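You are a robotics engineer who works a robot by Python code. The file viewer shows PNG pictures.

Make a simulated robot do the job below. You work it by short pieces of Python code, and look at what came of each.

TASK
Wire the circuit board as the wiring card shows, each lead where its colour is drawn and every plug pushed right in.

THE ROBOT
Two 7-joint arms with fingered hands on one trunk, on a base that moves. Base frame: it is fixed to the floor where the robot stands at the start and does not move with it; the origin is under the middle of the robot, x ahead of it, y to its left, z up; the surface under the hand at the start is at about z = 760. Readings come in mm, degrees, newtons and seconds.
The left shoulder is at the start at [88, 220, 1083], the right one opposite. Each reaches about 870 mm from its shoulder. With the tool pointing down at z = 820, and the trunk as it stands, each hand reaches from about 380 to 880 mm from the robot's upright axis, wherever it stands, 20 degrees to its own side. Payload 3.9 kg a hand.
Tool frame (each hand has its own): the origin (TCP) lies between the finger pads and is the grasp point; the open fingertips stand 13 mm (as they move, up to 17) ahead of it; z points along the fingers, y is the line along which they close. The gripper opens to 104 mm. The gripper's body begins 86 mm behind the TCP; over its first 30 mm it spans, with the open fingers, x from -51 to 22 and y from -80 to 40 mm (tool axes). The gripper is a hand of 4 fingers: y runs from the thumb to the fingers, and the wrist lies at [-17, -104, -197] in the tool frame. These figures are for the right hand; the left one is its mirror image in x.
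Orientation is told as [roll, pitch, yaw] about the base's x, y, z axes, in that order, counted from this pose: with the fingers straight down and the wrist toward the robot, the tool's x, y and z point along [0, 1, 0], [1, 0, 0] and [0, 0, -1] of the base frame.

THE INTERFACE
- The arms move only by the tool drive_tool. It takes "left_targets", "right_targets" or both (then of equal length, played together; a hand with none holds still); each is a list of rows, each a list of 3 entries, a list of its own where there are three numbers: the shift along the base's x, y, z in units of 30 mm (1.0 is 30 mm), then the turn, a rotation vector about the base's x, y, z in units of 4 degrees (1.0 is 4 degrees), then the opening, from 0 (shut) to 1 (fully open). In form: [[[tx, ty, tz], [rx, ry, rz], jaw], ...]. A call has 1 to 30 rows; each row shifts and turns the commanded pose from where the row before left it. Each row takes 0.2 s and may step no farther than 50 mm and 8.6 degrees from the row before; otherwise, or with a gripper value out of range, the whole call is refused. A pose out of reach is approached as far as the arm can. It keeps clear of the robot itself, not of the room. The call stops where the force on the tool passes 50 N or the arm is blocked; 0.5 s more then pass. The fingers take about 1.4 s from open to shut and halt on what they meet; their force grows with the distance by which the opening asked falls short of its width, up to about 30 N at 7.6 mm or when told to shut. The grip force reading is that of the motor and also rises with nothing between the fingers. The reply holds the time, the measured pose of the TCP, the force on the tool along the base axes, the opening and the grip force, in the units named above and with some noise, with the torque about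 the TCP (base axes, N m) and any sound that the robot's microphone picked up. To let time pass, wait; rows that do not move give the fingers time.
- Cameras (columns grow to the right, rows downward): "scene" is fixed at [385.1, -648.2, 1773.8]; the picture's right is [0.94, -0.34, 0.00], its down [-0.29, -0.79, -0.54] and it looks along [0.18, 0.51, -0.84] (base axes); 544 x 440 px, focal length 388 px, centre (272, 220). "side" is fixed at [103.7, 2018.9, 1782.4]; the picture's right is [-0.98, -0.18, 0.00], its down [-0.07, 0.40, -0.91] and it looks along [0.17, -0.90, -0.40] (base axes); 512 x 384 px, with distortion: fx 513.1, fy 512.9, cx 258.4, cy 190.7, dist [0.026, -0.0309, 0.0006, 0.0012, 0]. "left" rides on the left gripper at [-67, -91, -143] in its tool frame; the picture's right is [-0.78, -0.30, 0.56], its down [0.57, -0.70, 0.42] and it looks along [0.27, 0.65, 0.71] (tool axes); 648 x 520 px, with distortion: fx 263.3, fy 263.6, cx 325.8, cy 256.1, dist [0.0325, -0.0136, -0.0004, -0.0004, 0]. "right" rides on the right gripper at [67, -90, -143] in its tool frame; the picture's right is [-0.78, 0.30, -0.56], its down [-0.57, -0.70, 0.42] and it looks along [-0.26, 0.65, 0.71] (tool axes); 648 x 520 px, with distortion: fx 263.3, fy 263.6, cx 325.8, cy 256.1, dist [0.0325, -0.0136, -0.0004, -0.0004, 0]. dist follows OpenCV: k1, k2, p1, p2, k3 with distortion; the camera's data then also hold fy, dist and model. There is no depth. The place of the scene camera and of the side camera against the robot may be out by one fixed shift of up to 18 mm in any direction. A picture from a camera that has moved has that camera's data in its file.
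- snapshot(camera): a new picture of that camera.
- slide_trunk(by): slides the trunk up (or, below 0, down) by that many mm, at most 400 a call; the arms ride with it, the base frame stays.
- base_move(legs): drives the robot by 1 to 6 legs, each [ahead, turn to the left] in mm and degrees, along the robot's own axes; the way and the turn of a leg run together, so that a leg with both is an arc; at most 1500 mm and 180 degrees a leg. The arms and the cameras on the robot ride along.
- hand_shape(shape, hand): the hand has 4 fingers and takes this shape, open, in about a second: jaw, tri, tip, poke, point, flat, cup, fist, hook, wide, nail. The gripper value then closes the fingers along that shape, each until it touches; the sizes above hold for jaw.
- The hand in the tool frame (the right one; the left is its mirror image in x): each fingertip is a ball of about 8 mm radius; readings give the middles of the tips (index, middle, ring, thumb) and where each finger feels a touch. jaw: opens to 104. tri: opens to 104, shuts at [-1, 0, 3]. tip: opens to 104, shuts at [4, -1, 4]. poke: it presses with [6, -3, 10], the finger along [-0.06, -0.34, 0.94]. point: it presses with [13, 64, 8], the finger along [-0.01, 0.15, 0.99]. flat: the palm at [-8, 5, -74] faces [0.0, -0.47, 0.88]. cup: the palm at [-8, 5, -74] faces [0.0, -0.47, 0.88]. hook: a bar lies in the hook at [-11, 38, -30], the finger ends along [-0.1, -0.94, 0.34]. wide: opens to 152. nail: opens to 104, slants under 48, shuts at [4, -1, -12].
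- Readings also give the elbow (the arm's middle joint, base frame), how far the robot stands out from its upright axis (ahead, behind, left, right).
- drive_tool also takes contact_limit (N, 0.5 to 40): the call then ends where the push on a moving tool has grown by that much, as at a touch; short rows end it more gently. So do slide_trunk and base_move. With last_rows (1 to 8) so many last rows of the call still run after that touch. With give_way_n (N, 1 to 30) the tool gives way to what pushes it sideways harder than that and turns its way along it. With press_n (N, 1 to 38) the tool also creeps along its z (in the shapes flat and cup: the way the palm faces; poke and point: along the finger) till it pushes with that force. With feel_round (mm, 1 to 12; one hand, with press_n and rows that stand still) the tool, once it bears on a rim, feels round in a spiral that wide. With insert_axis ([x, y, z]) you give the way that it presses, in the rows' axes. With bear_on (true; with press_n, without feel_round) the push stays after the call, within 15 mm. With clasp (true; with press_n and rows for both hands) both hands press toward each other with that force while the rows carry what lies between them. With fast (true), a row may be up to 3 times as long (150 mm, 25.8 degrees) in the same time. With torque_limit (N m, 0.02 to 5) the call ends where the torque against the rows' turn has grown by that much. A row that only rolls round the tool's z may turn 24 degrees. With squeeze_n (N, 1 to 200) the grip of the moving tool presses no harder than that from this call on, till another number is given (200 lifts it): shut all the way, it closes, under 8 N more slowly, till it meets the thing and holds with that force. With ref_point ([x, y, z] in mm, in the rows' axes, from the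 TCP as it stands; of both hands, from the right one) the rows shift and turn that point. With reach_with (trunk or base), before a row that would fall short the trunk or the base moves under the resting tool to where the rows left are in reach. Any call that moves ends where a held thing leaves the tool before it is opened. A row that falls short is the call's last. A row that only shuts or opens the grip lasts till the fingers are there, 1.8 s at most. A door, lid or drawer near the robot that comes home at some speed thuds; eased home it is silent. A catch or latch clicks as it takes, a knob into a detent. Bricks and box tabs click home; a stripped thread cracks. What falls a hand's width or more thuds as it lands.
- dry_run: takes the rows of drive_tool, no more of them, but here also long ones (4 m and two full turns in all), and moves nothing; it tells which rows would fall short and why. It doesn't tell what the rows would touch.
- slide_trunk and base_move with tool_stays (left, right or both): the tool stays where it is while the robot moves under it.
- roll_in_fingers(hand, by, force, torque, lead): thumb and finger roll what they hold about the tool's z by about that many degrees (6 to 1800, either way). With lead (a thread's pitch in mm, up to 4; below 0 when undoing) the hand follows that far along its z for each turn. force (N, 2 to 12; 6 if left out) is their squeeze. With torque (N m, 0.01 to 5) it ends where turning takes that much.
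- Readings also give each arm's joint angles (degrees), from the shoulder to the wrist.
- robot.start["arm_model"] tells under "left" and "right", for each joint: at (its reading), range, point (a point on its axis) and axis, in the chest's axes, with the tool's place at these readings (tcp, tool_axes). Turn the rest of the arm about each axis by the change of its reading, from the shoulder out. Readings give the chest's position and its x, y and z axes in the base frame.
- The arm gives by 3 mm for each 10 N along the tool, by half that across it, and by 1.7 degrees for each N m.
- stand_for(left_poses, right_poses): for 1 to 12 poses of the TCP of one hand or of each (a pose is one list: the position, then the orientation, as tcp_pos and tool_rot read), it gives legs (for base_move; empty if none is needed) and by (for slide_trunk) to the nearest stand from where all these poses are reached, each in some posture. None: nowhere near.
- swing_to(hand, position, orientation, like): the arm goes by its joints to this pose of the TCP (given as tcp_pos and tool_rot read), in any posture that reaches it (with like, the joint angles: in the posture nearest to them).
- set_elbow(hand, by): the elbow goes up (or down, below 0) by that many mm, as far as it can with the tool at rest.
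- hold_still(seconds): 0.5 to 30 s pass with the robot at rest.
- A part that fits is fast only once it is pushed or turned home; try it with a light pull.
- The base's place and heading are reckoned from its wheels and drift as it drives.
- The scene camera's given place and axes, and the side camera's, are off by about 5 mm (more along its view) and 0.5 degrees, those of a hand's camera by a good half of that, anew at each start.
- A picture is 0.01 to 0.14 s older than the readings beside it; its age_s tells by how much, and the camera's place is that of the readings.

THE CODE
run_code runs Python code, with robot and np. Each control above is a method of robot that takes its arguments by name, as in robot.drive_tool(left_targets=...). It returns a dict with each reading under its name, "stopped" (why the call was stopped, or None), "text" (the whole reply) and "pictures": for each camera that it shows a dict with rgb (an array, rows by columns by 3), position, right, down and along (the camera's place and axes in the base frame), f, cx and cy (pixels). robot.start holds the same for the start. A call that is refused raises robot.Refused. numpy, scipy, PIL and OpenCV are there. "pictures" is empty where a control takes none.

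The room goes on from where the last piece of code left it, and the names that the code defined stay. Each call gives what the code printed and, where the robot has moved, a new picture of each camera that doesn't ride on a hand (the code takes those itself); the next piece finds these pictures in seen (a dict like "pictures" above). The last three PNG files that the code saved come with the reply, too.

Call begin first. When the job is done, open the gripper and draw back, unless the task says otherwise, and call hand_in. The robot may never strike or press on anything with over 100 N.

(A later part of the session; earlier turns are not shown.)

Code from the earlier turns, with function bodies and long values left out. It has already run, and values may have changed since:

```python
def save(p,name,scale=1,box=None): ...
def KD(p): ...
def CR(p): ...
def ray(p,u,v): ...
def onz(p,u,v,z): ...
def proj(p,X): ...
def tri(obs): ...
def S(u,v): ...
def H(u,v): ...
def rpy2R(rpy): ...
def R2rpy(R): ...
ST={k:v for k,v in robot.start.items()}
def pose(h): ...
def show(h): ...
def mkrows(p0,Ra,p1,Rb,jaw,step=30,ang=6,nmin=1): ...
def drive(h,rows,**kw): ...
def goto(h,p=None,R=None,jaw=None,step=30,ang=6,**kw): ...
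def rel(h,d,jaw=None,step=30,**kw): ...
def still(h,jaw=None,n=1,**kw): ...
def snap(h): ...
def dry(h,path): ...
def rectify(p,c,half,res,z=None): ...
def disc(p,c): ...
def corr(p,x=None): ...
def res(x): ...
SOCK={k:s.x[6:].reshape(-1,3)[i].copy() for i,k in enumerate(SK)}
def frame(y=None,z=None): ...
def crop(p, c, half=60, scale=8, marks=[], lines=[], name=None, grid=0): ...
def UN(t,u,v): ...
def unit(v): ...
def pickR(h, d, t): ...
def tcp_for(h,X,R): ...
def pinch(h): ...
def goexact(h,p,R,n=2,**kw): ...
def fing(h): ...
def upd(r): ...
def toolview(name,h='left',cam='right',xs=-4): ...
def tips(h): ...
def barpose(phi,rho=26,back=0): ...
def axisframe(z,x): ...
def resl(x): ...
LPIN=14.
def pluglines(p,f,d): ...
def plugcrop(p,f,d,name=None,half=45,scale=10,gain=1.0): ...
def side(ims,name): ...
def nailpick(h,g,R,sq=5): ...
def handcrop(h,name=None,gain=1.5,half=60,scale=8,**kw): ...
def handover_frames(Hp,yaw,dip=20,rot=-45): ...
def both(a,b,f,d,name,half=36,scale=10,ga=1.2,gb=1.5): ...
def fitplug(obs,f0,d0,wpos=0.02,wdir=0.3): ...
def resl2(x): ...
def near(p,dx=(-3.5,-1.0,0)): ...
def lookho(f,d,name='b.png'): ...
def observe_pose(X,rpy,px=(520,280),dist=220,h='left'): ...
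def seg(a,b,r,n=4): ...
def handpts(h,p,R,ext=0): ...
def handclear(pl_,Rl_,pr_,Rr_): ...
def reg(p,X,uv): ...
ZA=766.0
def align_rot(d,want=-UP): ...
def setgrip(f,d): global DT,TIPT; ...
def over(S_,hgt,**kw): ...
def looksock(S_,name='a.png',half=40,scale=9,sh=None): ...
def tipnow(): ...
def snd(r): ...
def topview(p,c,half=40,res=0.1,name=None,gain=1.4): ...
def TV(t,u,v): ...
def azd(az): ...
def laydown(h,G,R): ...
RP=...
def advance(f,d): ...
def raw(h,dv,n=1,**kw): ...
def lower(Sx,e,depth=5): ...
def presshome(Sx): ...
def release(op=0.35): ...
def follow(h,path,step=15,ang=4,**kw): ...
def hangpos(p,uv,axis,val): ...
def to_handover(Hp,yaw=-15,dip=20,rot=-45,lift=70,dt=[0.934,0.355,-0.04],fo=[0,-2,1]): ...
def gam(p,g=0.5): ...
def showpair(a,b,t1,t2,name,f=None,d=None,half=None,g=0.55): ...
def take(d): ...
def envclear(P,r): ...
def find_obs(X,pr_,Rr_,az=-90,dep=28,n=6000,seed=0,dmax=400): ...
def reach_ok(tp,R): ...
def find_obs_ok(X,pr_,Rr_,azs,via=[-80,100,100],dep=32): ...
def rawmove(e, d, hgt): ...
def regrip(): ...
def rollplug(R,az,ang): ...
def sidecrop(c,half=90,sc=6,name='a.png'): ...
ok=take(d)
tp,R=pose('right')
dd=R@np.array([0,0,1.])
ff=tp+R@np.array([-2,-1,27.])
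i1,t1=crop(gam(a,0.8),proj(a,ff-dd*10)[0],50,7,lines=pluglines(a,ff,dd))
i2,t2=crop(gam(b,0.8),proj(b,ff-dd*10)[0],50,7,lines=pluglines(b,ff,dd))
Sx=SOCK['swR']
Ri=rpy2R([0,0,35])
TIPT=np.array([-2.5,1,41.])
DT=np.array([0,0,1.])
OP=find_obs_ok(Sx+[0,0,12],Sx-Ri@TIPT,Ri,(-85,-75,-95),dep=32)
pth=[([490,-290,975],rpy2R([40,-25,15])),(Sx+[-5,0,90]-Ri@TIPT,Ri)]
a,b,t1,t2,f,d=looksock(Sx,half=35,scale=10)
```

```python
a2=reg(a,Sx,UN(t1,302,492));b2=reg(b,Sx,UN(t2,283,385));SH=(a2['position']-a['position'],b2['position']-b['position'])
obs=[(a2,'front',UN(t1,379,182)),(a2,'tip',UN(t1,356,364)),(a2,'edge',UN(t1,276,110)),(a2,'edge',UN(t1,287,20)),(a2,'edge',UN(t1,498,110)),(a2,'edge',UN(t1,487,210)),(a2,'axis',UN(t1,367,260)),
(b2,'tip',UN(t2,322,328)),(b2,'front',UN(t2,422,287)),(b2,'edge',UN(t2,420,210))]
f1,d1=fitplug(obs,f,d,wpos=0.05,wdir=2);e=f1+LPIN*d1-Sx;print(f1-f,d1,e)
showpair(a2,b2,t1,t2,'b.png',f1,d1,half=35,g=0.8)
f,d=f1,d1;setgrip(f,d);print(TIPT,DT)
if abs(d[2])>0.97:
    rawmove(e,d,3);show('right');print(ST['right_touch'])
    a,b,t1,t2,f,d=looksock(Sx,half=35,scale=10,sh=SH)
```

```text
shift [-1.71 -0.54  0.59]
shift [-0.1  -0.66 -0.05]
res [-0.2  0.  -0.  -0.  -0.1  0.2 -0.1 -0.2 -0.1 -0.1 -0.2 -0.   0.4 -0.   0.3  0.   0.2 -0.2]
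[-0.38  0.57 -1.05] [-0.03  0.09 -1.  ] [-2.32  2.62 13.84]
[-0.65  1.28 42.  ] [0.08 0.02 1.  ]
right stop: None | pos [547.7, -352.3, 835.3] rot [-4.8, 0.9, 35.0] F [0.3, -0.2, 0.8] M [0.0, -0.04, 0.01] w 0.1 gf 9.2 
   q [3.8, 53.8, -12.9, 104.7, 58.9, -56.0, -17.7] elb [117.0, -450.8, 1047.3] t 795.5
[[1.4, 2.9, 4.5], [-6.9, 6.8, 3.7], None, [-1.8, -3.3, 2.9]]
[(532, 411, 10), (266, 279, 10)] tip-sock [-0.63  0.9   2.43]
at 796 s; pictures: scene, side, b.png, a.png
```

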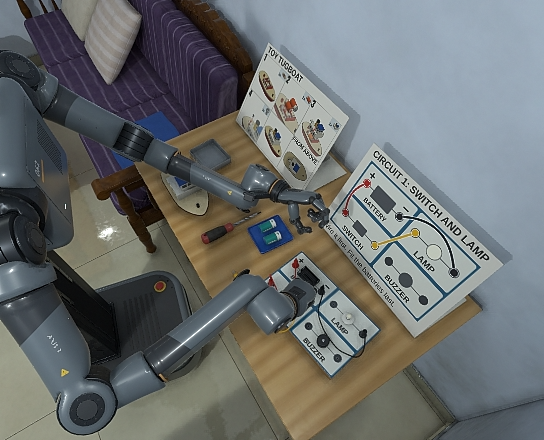

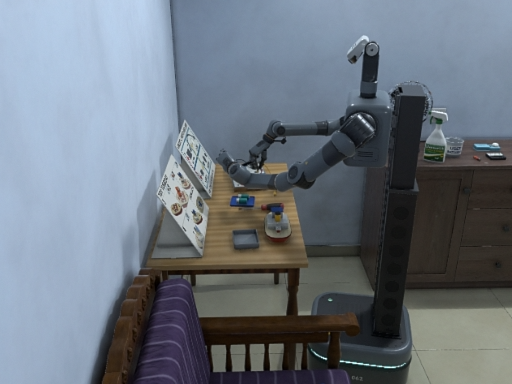

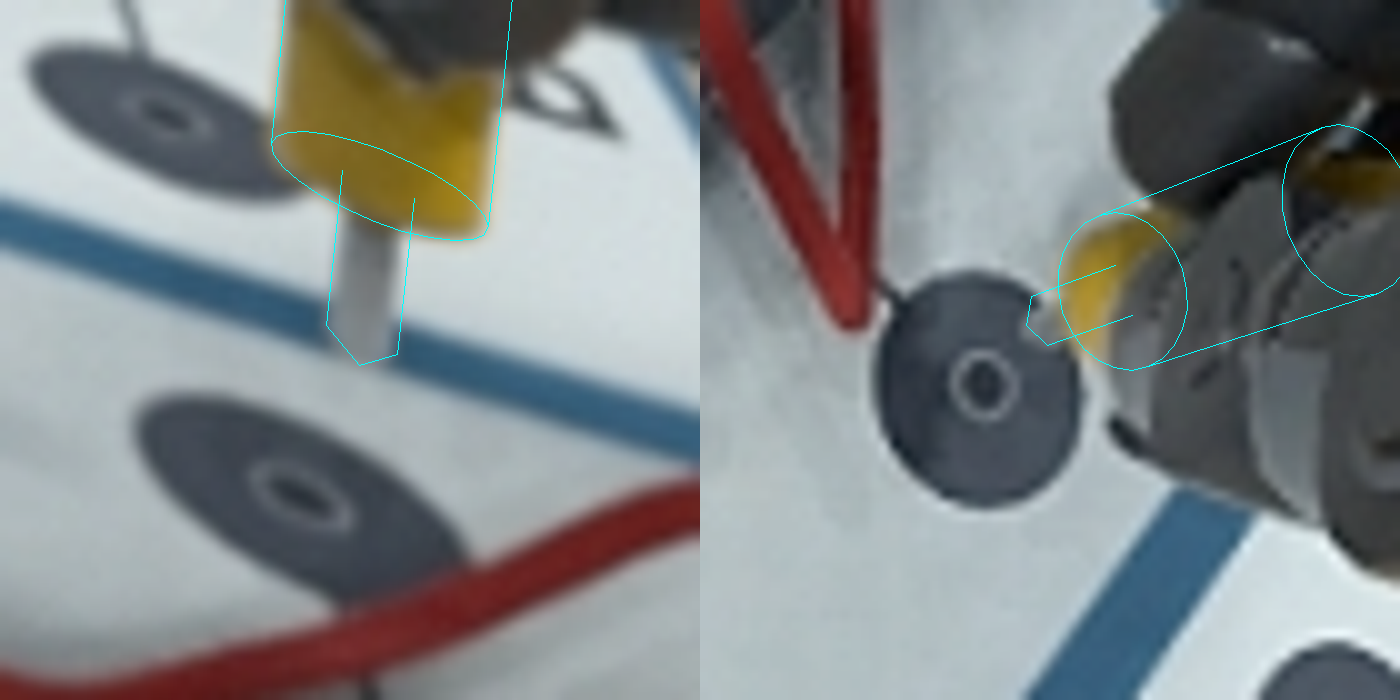

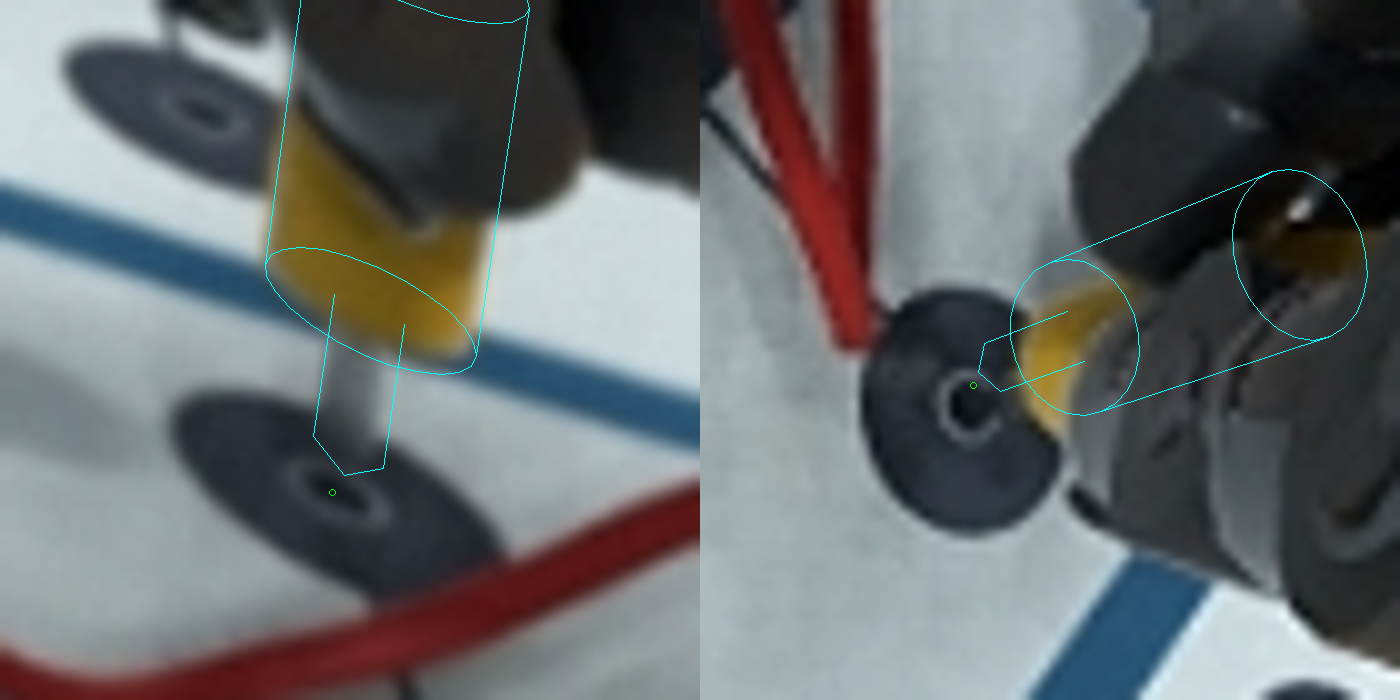

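```python
r=raw('right',[0,0,-8.5],8,contact_limit=4);show('right');print(ST['right_touch'],tipnow()-Sx)
a,b,t1,t2,f,d=looksock(Sx,half=35,scale=10,sh=SH)
```

```text
right stop: None | pos [547.8, -352.4, 826.9] rot [-4.8, 0.8, 35.0] F [0.6, 1.1, 2.5] M [-0.01, -0.01, -0.02] w 0.8 gf 12.9 
   q [3.7, 53.3, -13.5, 103.9, 58.4, -55.2, -18.2] elb [116.1, -448.7, 1045.0] t 797.6
[[2.4, 3.1, 4.3], [-7.1, 6.5, 4.1], None, [-2.3, -4.1, 3.1]] [-0.47  0.84 -5.97]
[(532, 411, 10), (272, 280, 10)] tip-sock [-0.47  0.84 -5.97]
at 798 s; pictures: scene, side, a.png
```

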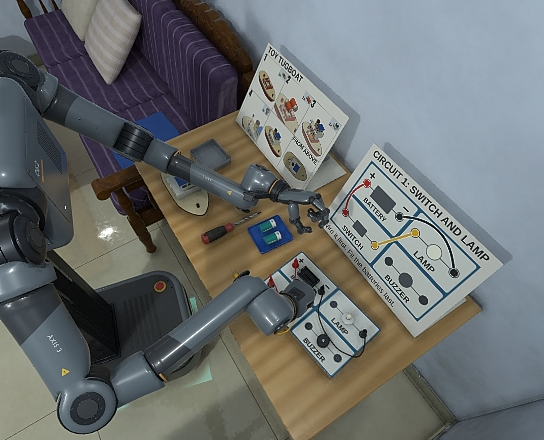

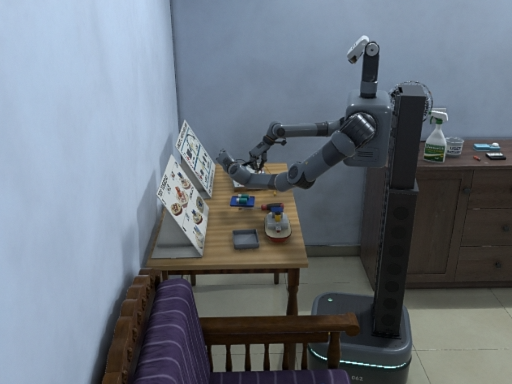

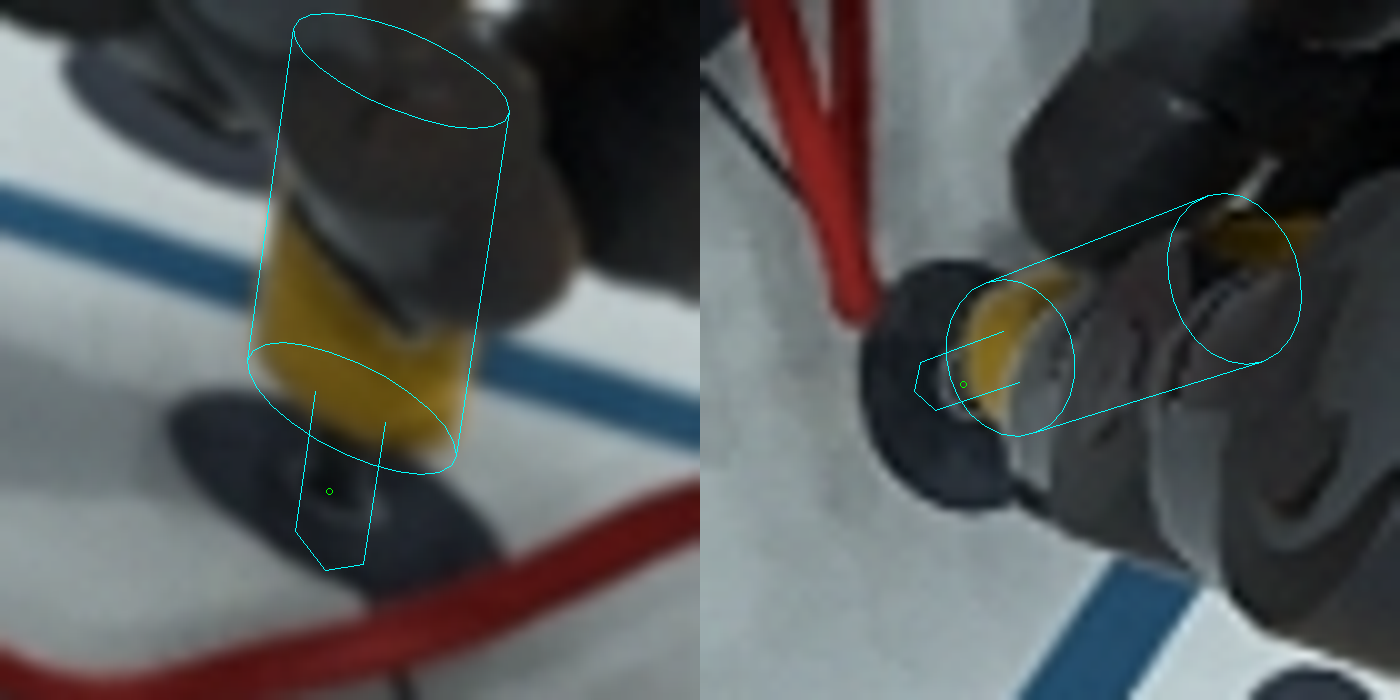

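```python
ok=presshome(Sx);print(ok);show('right');print(ST['right_fingertips'])
a,b,t1,t2,f,d=looksock(Sx,half=35,scale=10,sh=SH)
```

```text
7 [  1.19  -0.22 -11.17] [-0.4, 1.3, 5.5] [[1.7, 3.6, 3.8], [-7.0, 6.9, 4.1], None, [-1.4, -3.0, 2.7]] 17.7 []
13 [  0.09   1.33 -16.24] [-0.2, 0.9, 13.0] [[1.8, 3.3, 6.0], [-7.1, 6.9, 5.0], None, [-2.7, -1.9, 2.0]] 25.0 ['heard: snap']
True
right stop: None | pos [548.0, -351.9, 816.6] rot [-5.1, 0.4, 35.0] F [-0.2, 0.9, 13.0] M [0.02, -0.07, -0.01] w 0.1 gf 25.0 
   q [3.7, 52.4, -14.3, 102.3, 57.9, -53.5, -19.2] elb [118.1, -446.0, 1041.9] t 801.4
[[6.7, 3.0, 3.5], [-11.1, 10.1, 4.0], [-29.0, -5.0, -64.2], [-0.5, -8.2, 2.2]]
[(527, 409, 10), (279, 278, 10)] tip-sock [  0.09   1.33 -16.24]
at 801 s; pictures: scene, side, a.png
```

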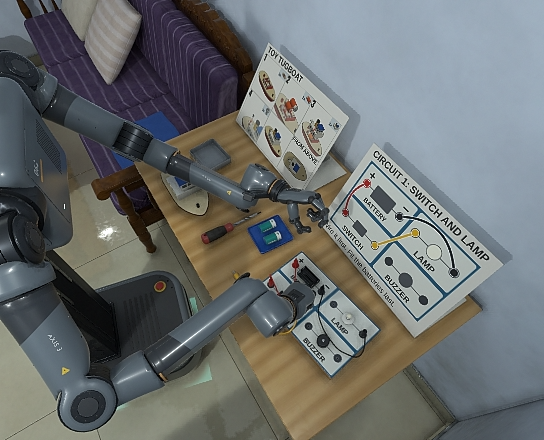

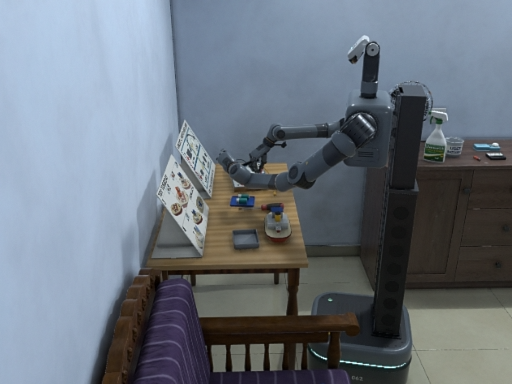

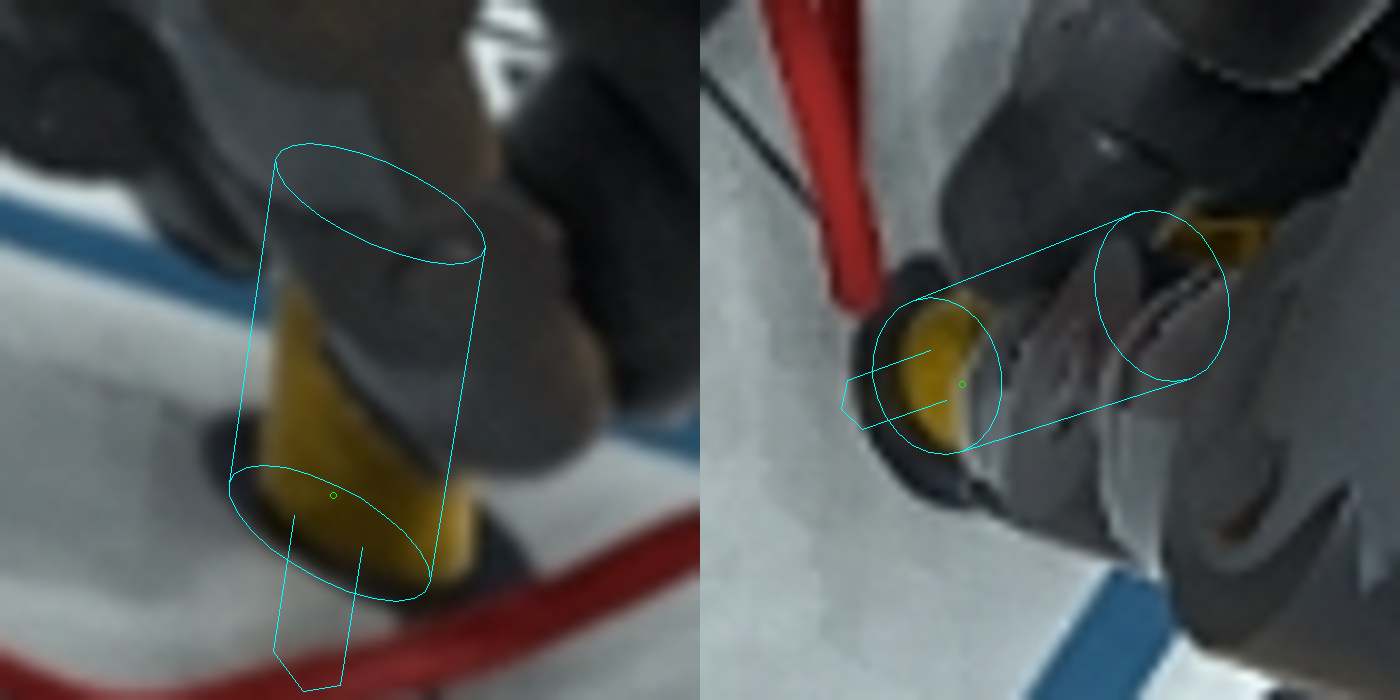

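```python
r=still('right',n=4,press_n=1.5,insert_axis=[0,0,-1],squeeze_n=13)
still('right',0.22,n=3);raw('right',[0,0,30],6,contact_limit=3);print(ST['right_touch'],ST['right_ft_force'])
a=corr(snap('left'));b=corr(snap('right'));save(a,'l0.png')
raw('right',[0,0,45],8,contact_limit=2);print(ST['right_touch'],ST['right_ft_force']);show('right')
a=corr(snap('left'));b=corr(snap('right'));save(a,'l.png');save(b,'r.png')
```

```text
None [0.2, 0.1, 0.6]
None [1.2, -0.4, 0.2]
right stop: None | pos [549.5, -353.9, 891.1] rot [-4.8, 0.8, 35.0] F [1.2, -0.4, 0.2] M [0.04, 0.03, 0.0] w 24.1 gf 0.1 
   q [4.4, 57.8, -8.5, 110.1, 62.4, -61.4, -14.4] elb [118.0, -463.8, 1063.6] t 808.3
at 808 s; pictures: scene, side, l0.png, l.png, r.png
```

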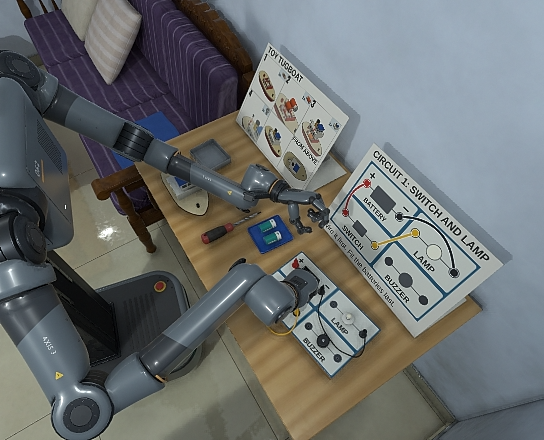

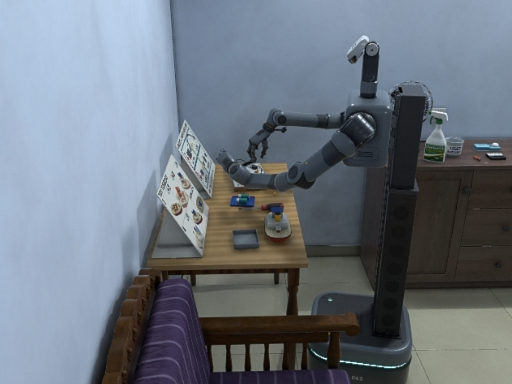

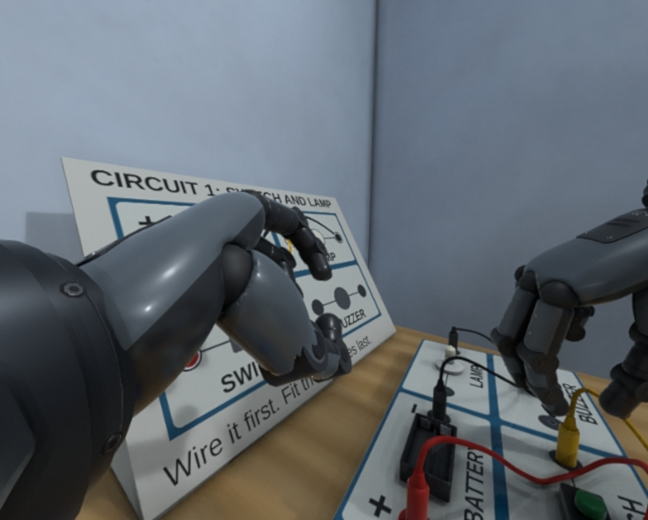

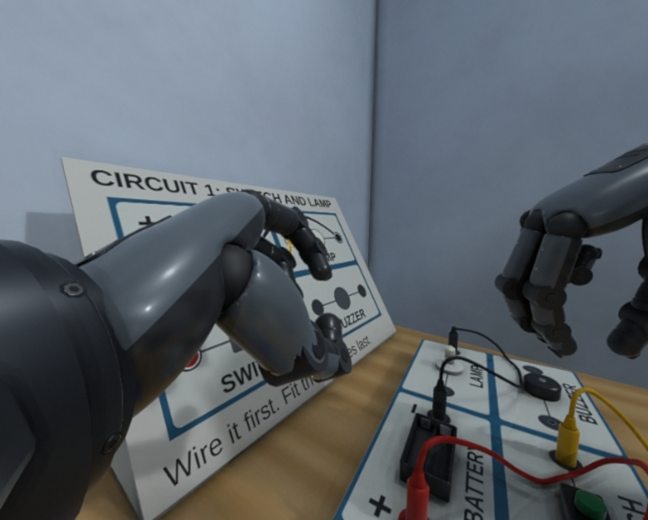

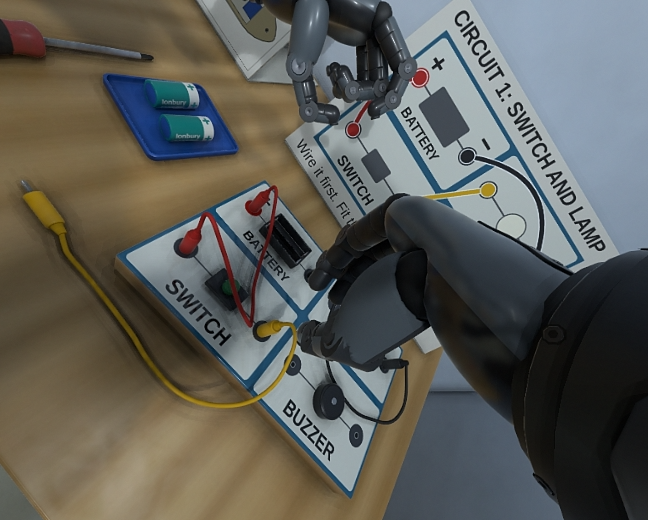

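```python
f=onz(b,32,196,ZA);bk=onz(b,55,222,ZA);d=unit(f-bk);print(f,bk,np.degrees(np.arctan2(d[1],d[0])))
goto('left',OP[0]+[-80,100,100],OP[1],step=15);show('left')
rel('right',[-10,-10,60],step=15);goto('right',*RP,step=25);show('right')
Rl=pickR('left',d,-0.01);g=f-7.5*d
pth=[([520,-100,1000],rpy2R([-20,-15,0])),(tcp_for('left',f+d*18+[0,0,130],Rl),Rl),(tcp_for('left',f+d*18+[0,0,35],Rl),Rl)]
print(dry('left',pth+[(tcp_for('left',g,Rl),Rl)])['text'].split('\n')[0]);print(np.round(envclear(*handpts('left',tcp_for('left',g,Rl),Rl))))
```

```text
[ 434.63 -186.9   766.  ] [ 441.94 -210.26  766.  ] 107.38144586968941
left stop: None | pos [587.7, -111.6, 1011.4] rot [-50.4, -37.6, -17.8] F [0.6, -0.4, 0.1] M [0.02, 0.0, 0.01] w 24.5 gf 0.1 
   q [33.4, 32.2, -53.7, 93.0, -18.1, 1.5, 101.4] elb [252.8, 338.3, 1018.0] t 811.0
right stop: None | pos [470.7, -478.2, 1002.7] rot [45.2, 0.4, 0.1] F [0.8, 0.6, -0.5] M [-0.01, -0.04, 0.0] w 24.1 gf 0.0 
   q [-8.8, 55.7, 31.5, 95.1, 102.2, -79.1, 4.1] elb [57.4, -469.6, 1067.6] t 815.2
every row is in reach
[ -9. 253. 291.  -4.  60. 167.  57.  32. 170. 249. 322.]
at 815 s; pictures: scene, side
```

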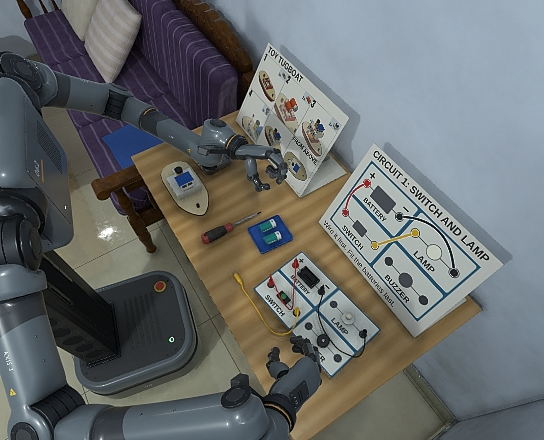

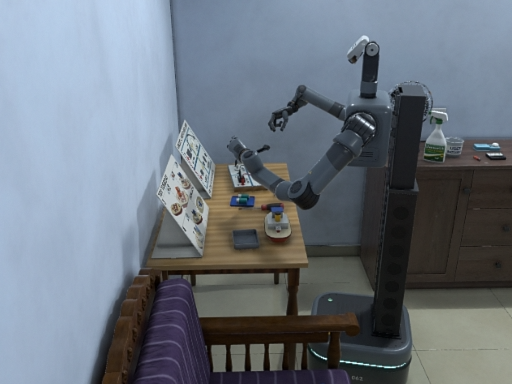

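```python
follow('left',pth[:2],step=20,ang=5);show('left')
goto('left',*pth[2],step=12,contact_limit=3);still('left');show('left')
a=corr(snap('left'));save(a,'l.png');im,tv=topview(a,f-d*12,name='a.png');print(tv)
```

```text
left stop: None | pos [429.3, -165.4, 885.9] rot [-0.4, -3.4, 33.9] F [0.0, 0.5, 0.7] M [-0.02, 0.0, -0.01] w 24.5 gf 0.1 
   q [62.4, -2.1, -84.0, 88.9, 29.3, -115.4, 131.0] elb [323.3, 137.6, 1079.3] t 819.4
left stop: None | pos [428.4, -164.1, 788.4] rot [-1.0, -2.7, 33.4] F [-0.7, 0.0, 0.1] M [-0.01, -0.01, -0.03] w 24.5 gf 0.0 
   q [66.1, -4.2, -99.3, 79.5, 37.4, -99.2, 140.8] elb [323.3, 124.8, 1082.5] t 824.0
(np.float64(478.2146689204264), np.float64(-158.34707095382126), 0.1)
at 824 s; pictures: scene, side, l.png, a.png
```

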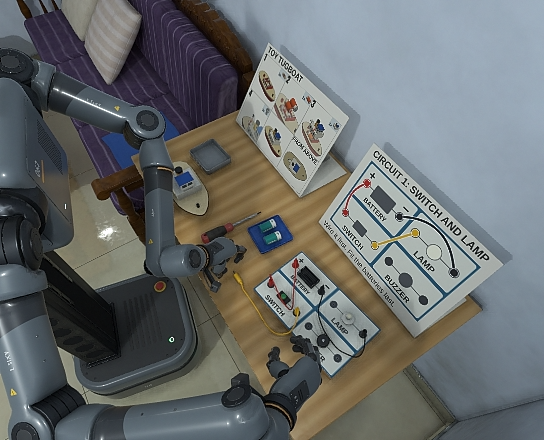

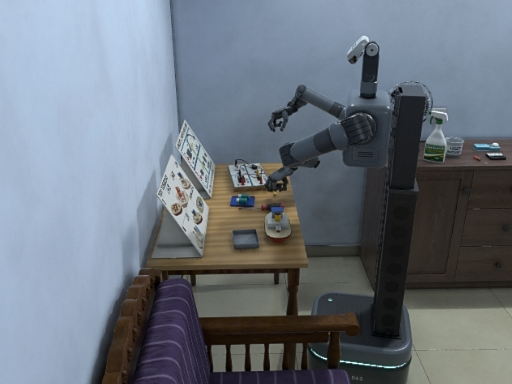

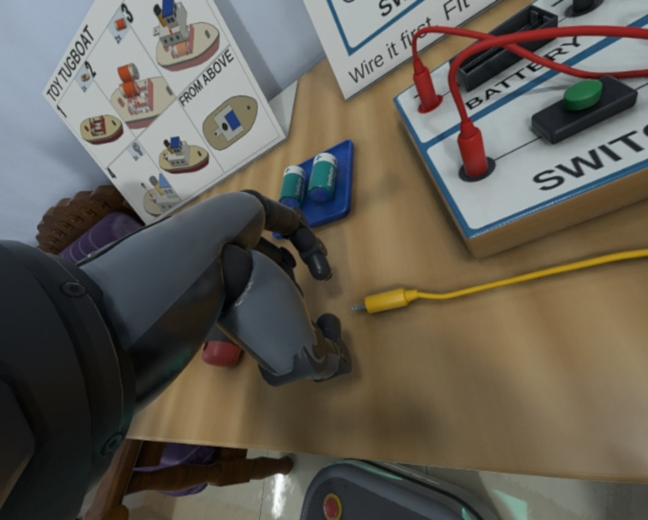

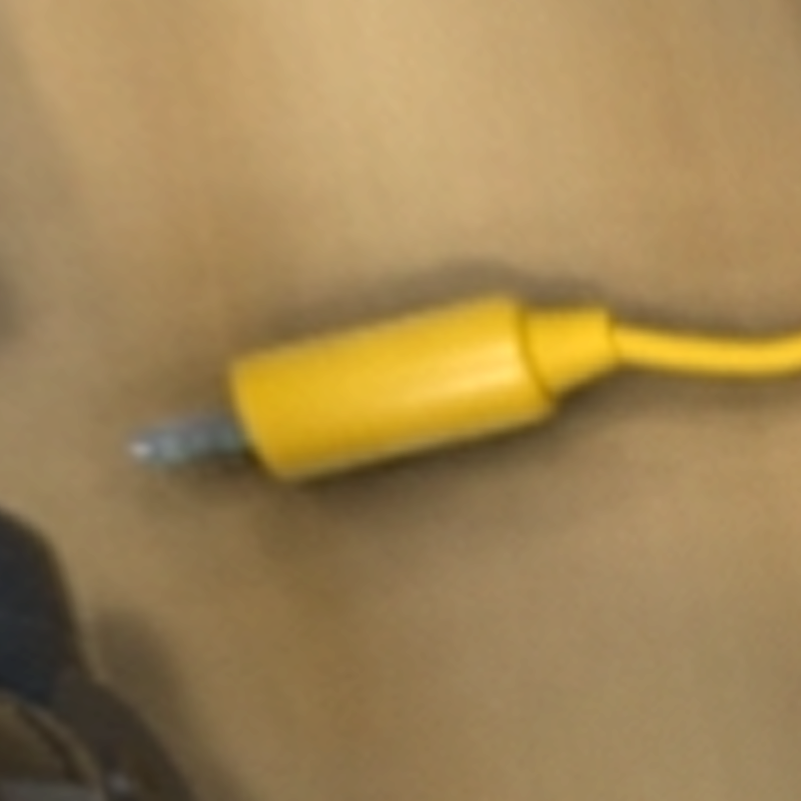

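```python
f=TV(tv,256,421);bk=TV(tv,535,351);d=unit(f-bk);print(f,bk,np.degrees(np.arctan2(d[1],d[0])))
Rl=pickR('left',d,-0.01);g=f-7.5*d
goexact('left',tcp_for('left',g+[0,0,20],Rl),Rl,step=8,jaw=0.23,contact_limit=3)
nailpick('left',g,Rl)
a=corr(snap('left'));crop(gam(a,0.8),(335,300),45,8)[0].save('a.png')
```

```text
[ 436.11 -183.95  766.  ] [ 443.11 -211.85  766.  ] 104.0845535572479
left stop: None | pos [436.3, -185.8, 756.1] rot [-1.2, -3.4, 30.5] F [-0.2, 0.1, 2.8] M [-0.04, 0.01, -0.04] w 24.3 gf 0.1 
   q [64.4, -10.6, -102.9, 67.6, 36.0, -92.4, 137.6] elb [302.7, 100.1, 1075.2] t 829.3
  tips [-9.3, 19.2, -12.1] [-1.2, -20.6, -13.0] touch [None, None, None, [-1.6, -21.8, -5.0]] world [None, None, None, [418.1, -198.3, 759.8]]
left stop: None | pos [435.4, -185.3, 756.5] rot [-1.1, -3.4, 30.5] F [0.1, 0.4, 2.1] M [-0.07, 0.05, 0.0] w 7.3 gf 5.1 
   q [64.3, -10.6, -103.0, 67.5, 36.0, -92.3, 137.6] elb [302.7, 100.1, 1075.2] t 831.7
  tips [-8.3, 7.9, -12.3] [-0.7, -13.5, -14.2] touch [[-6.4, 3.1, -11.8], None, None, [-3.0, -11.0, -9.6]] world [[440.6, -189.4, 768.6], None, None, [426.9, -193.6, 765.5]]
left stop: None | pos [436.7, -186.9, 770.9] rot [-1.0, -3.4, 30.5] F [-1.0, 0.7, 0.6] M [0.03, 0.03, 0.03] w 6.9 gf 5.0 
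   q [65.2, -9.4, -101.2, 70.3, 35.9, -94.4, 137.2] elb [309.5, 100.5, 1079.9] t 833.1
  tips [-8.3, 7.9, -12.3] [-1.1, -14.9, -14.1] touch [[-6.1, 2.2, -11.4], None, None, [-2.9, -8.1, -10.4]] world [[441.0, -191.2, 782.5], None, None, [430.6, -193.7, 780.9]]
at 833 s; pictures: scene, side, a.png
```

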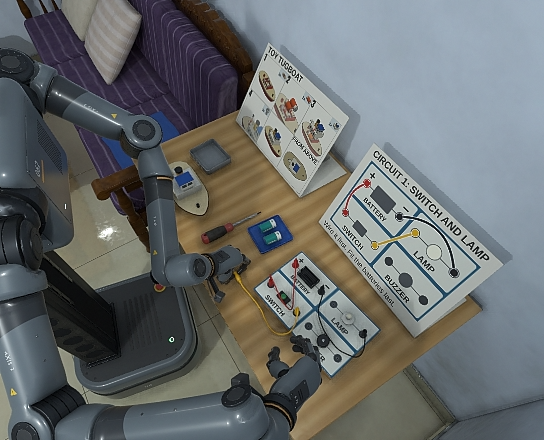

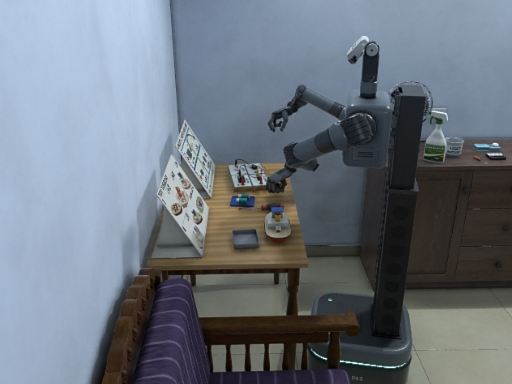

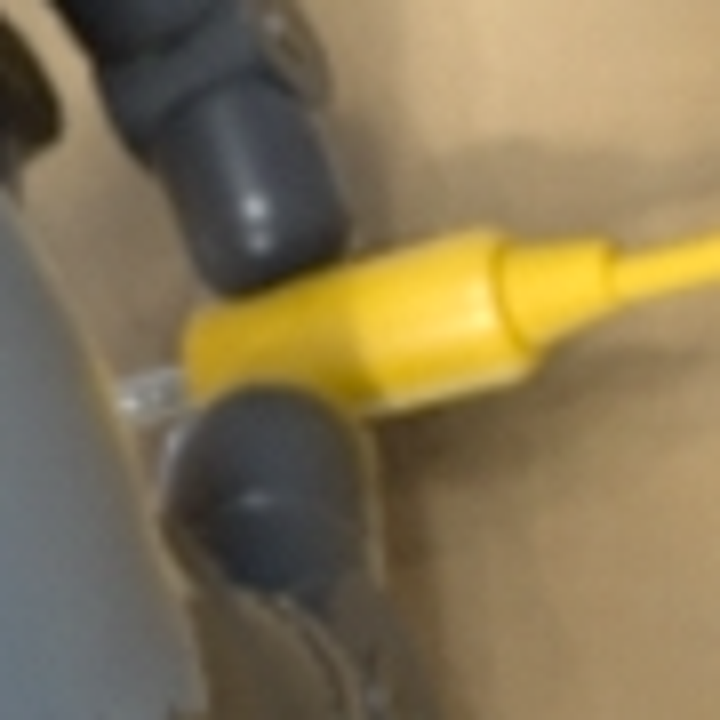

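```python
Hp=np.array([475,-215,960.]);dd,Rl,Rr=handover_frames(Hp,-15,20,-45)
rel('left',[0,0,70],step=15)
r=goto('left',tcp_for('left',Hp,Rl),Rl,step=15,ang=4);show('left');fing('left')
a=corr(snap('left'));b=corr(snap('right'));save(a,'l.png');save(b,'r.png')
sc=corr(snap('scene'));im,t=crop(sc,proj(sc,np.array([500,-300,860.]))[0],70,6);im.save('a.png')
```

```text
left stop: None | pos [477.1, -215.5, 946.0] rot [-20.2, 2.9, 1.5] F [0.1, 0.2, -0.5] M [0.03, 0.0, 0.0] w 6.9 gf 5.0 
   q [78.8, 18.9, -88.1, 103.9, 36.0, -72.1, 121.5] elb [375.7, 213.8, 1175.0] t 836.8
  tips [-8.3, 7.9, -12.3] [-0.5, -14.2, -14.6] touch [[-6.4, 2.5, -11.1], None, None, [-3.7, -7.8, -10.4]] world [[480.3, -217.6, 958.5], None, None, [469.9, -215.6, 957.4]]
at 837 s; pictures: scene, side, l.png, r.png, a.png
```

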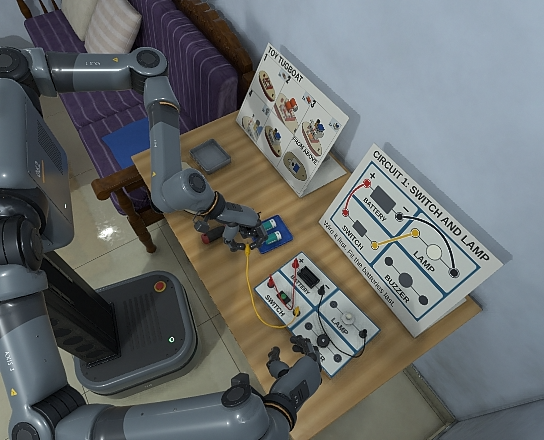

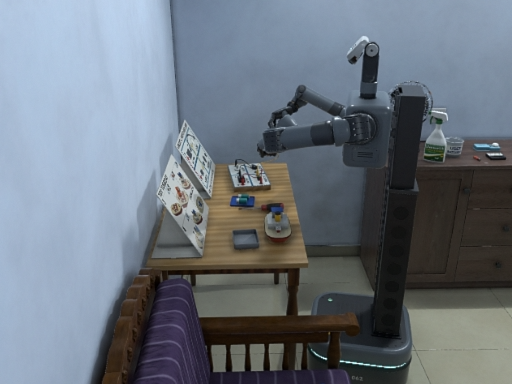

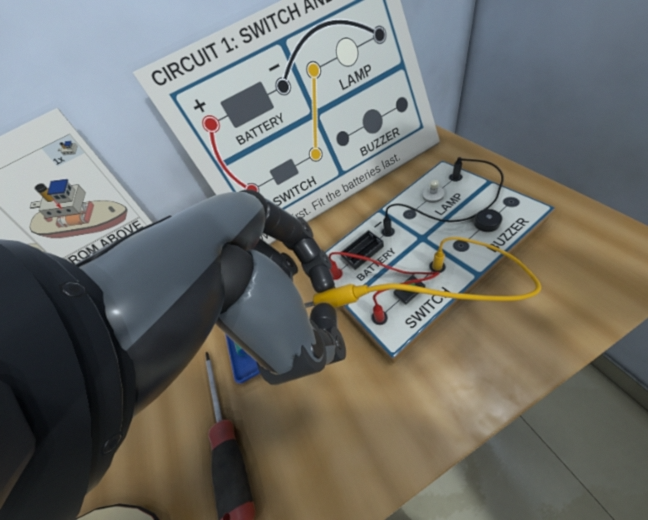

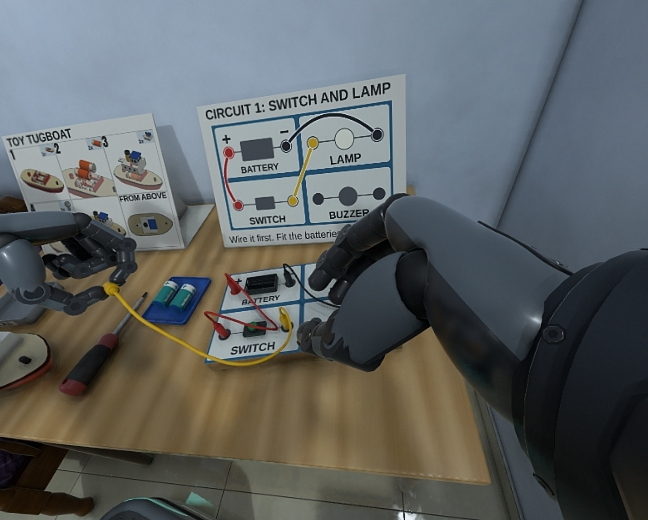

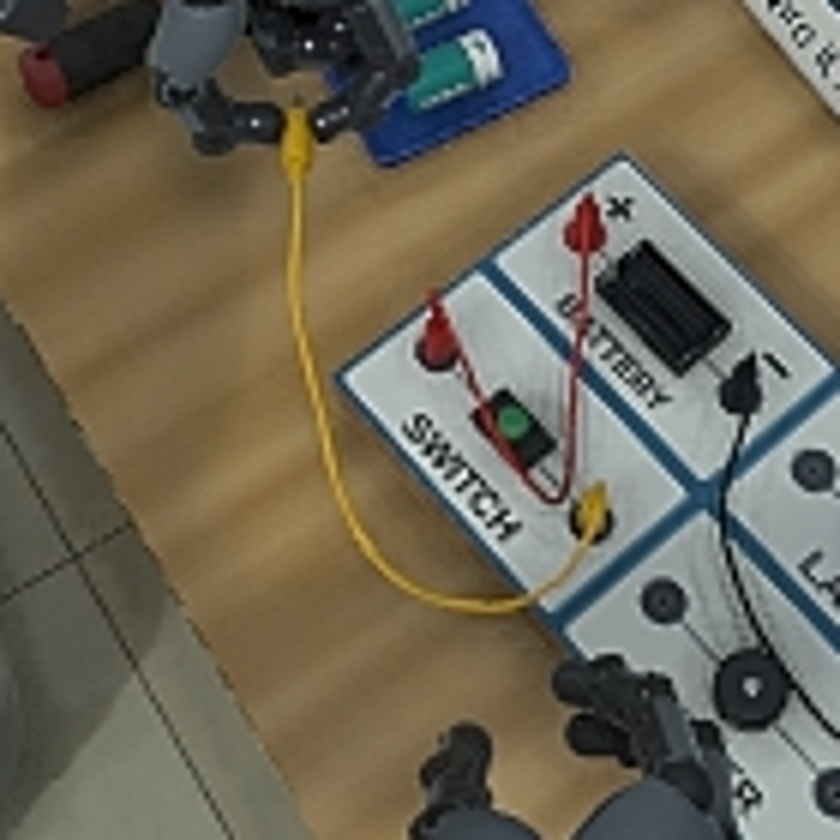

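```python
f,d,a,b,t1,t2=to_handover(Hp,lift=0)
t1=tuple(int(x)-32 for x in proj(a,f-d*12)[0])+(11,);t2=tuple(int(x)-32 for x in proj(b,f-d*12)[0])+(11,);print(t1,t2,f,d)
showpair(a,b,t1,t2,'b.png',f,d,half=32,g=0.8);fing('left')
```

```text
left stop: None | pos [476.0, -214.9, 947.0] rot [-20.0, 2.3, 0.9] F [-0.4, -0.1, 0.4] M [0.01, 0.0, -0.01] w 5.7 gf 5.2 
   q [78.9, 19.1, -88.4, 104.3, 35.4, -72.2, 121.4] elb [377.3, 217.9, 1174.5] t 837.8
  tips [-7.9, 7.1, -11.3] [-0.5, -14.2, -14.6] touch [[-6.3, 2.9, -10.9], None, None, [-4.0, -8.0, -10.4]] world [[479.4, -217.0, 959.3], None, None, [468.5, -215.2, 958.5]]
right stop: None | pos [451.9, -265.7, 976.0] rot [65.7, -43.5, -2.3] F [-0.4, 0.0, -0.8] M [0.0, -0.01, 0.0] w 30.6 gf 0.0 
   q [-17.0, 12.5, 28.1, 115.5, 114.4, -67.8, -34.6] elb [4.1, -299.6, 945.8] t 841.9
(286, 246, 7) (242, 269, 7)
(300, 264, 11) (258, 287, 11) [ 475.26 -209.66  957.54] [ 0.32  0.9  -0.3 ]
  tips [-8.4, 7.0, -11.0] [0.1, -13.9, -13.2] touch [[-6.3, 2.4, -10.2], None, None, [-1.9, -8.0, -9.5]] world [[478.6, -217.2, 958.2], None, None, [468.1, -213.5, 956.5]]
at 842 s; pictures: scene, side, b.png
```

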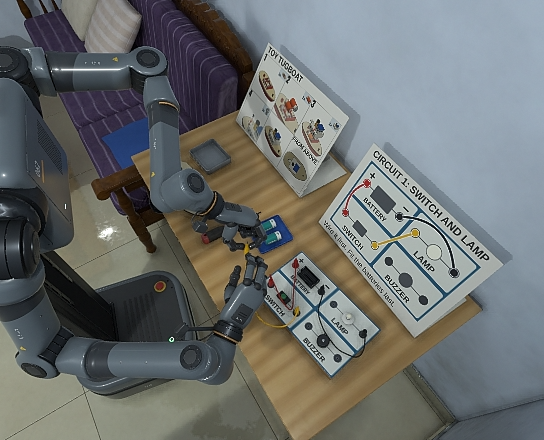

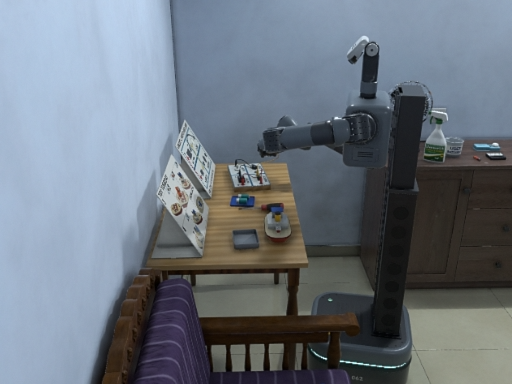

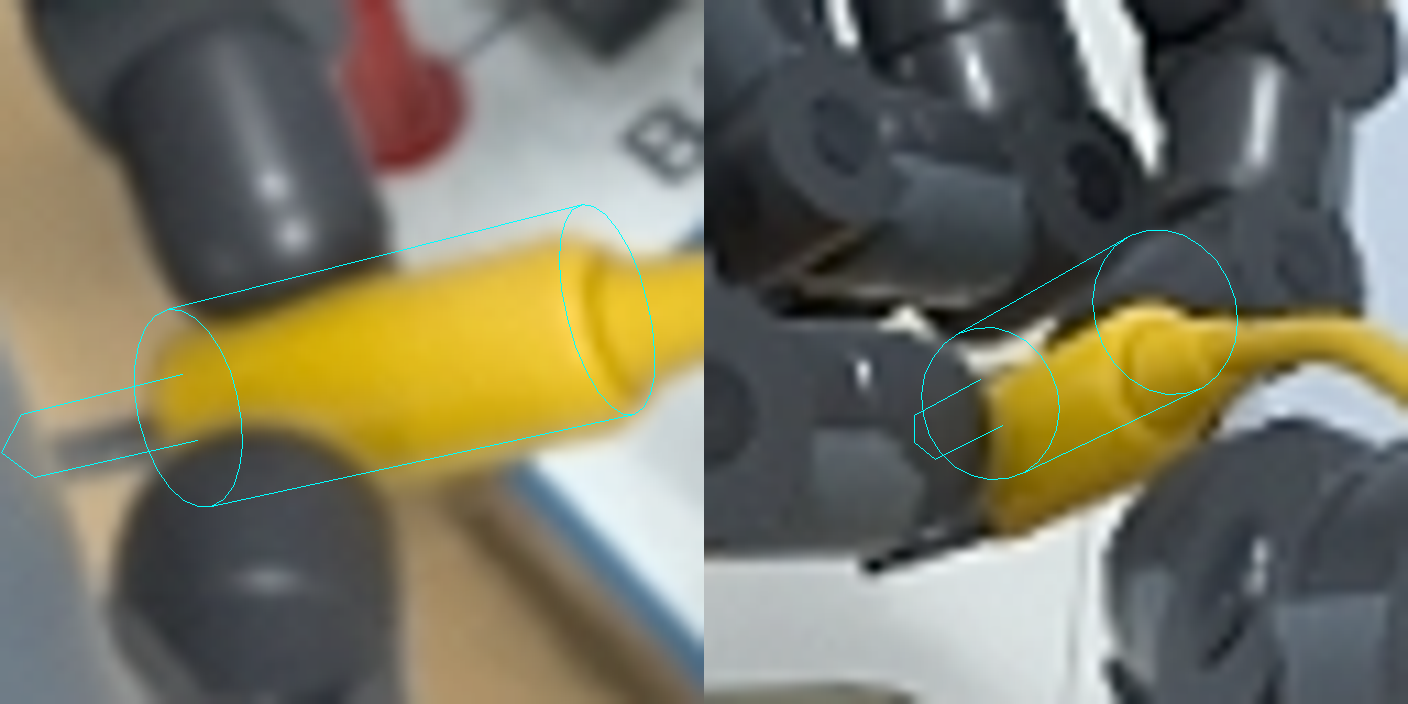

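```python
obs=[(a,'back',UN(t1,605,331)),(a,'front',UN(t1,198,430)),(a,'edge',UN(t1,540,243)),(a,'edge',UN(t1,420,275)),(a,'edge',UN(t1,580,443)),(a,'edge',UN(t1,420,486)),(a,'axis',UN(t1,90,454)),
(b,'back',UN(t2,453,381)),(b,'edge',UN(t2,400,323)),(b,'edge',UN(t2,310,376)),(b,'edge',UN(t2,400,497)),(b,'edge',UN(t2,320,535))]
f1,d1=fitplug(obs,f,d,wdir=1);print(f1,d1,f,d)
showpair(a,b,t1,t2,'fit.png',f1,d1,half=32,g=0.8)
if d1@d>0.98 and np.linalg.norm(f1-f)<7:
    f,d=f1,d1
    a,b,t1,t2=advance(f,d)
    showpair(a,b,t1,t2,'b.png',f,d,half=50,g=0.8)
```

```text
res [-0.5 -0.3 -0.2 -0.2  0.1 -0.1  0.1 -0.  -0.5  0.1  0.   0.   0.3  1.1 -0.3 -0.4 -0.3 -0.3]
[ 476.61 -208.88  952.38] [ 0.33  0.89 -0.31] [ 475.26 -209.66  957.54] [ 0.32  0.9  -0.3 ]
right stop: None | pos [464.9, -233.0, 960.1] rot [65.3, -43.2, -3.0] F [0.4, 0.2, 0.5] M [0.01, 0.02, 0.0] w 29.2 gf 0.1 
   q [-17.3, 11.0, 22.6, 115.8, 111.4, -63.2, -37.2] elb [3.5, -287.2, 943.1] t 845.9
  tips [8.9, 21.2, 3.5] [1.1, -21.7, 2.9] touch None world []
  tips [-8.4, 7.0, -11.0] [0.1, -13.9, -13.2] touch [[-6.4, 2.0, -11.5], None, None, [-2.2, -7.9, -10.2]] world [[478.3, -216.8, 959.4], None, None, [468.2, -213.5, 957.1]]
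front in tool [-1.28  2.32 27.77]
[array([-5.09, 12.38, 18.99]), array([11.31, -3.27, 19.48])]
(286, 248, 7) (264, 258, 7)
at 846 s; pictures: scene, side, fit.png, b.png
```

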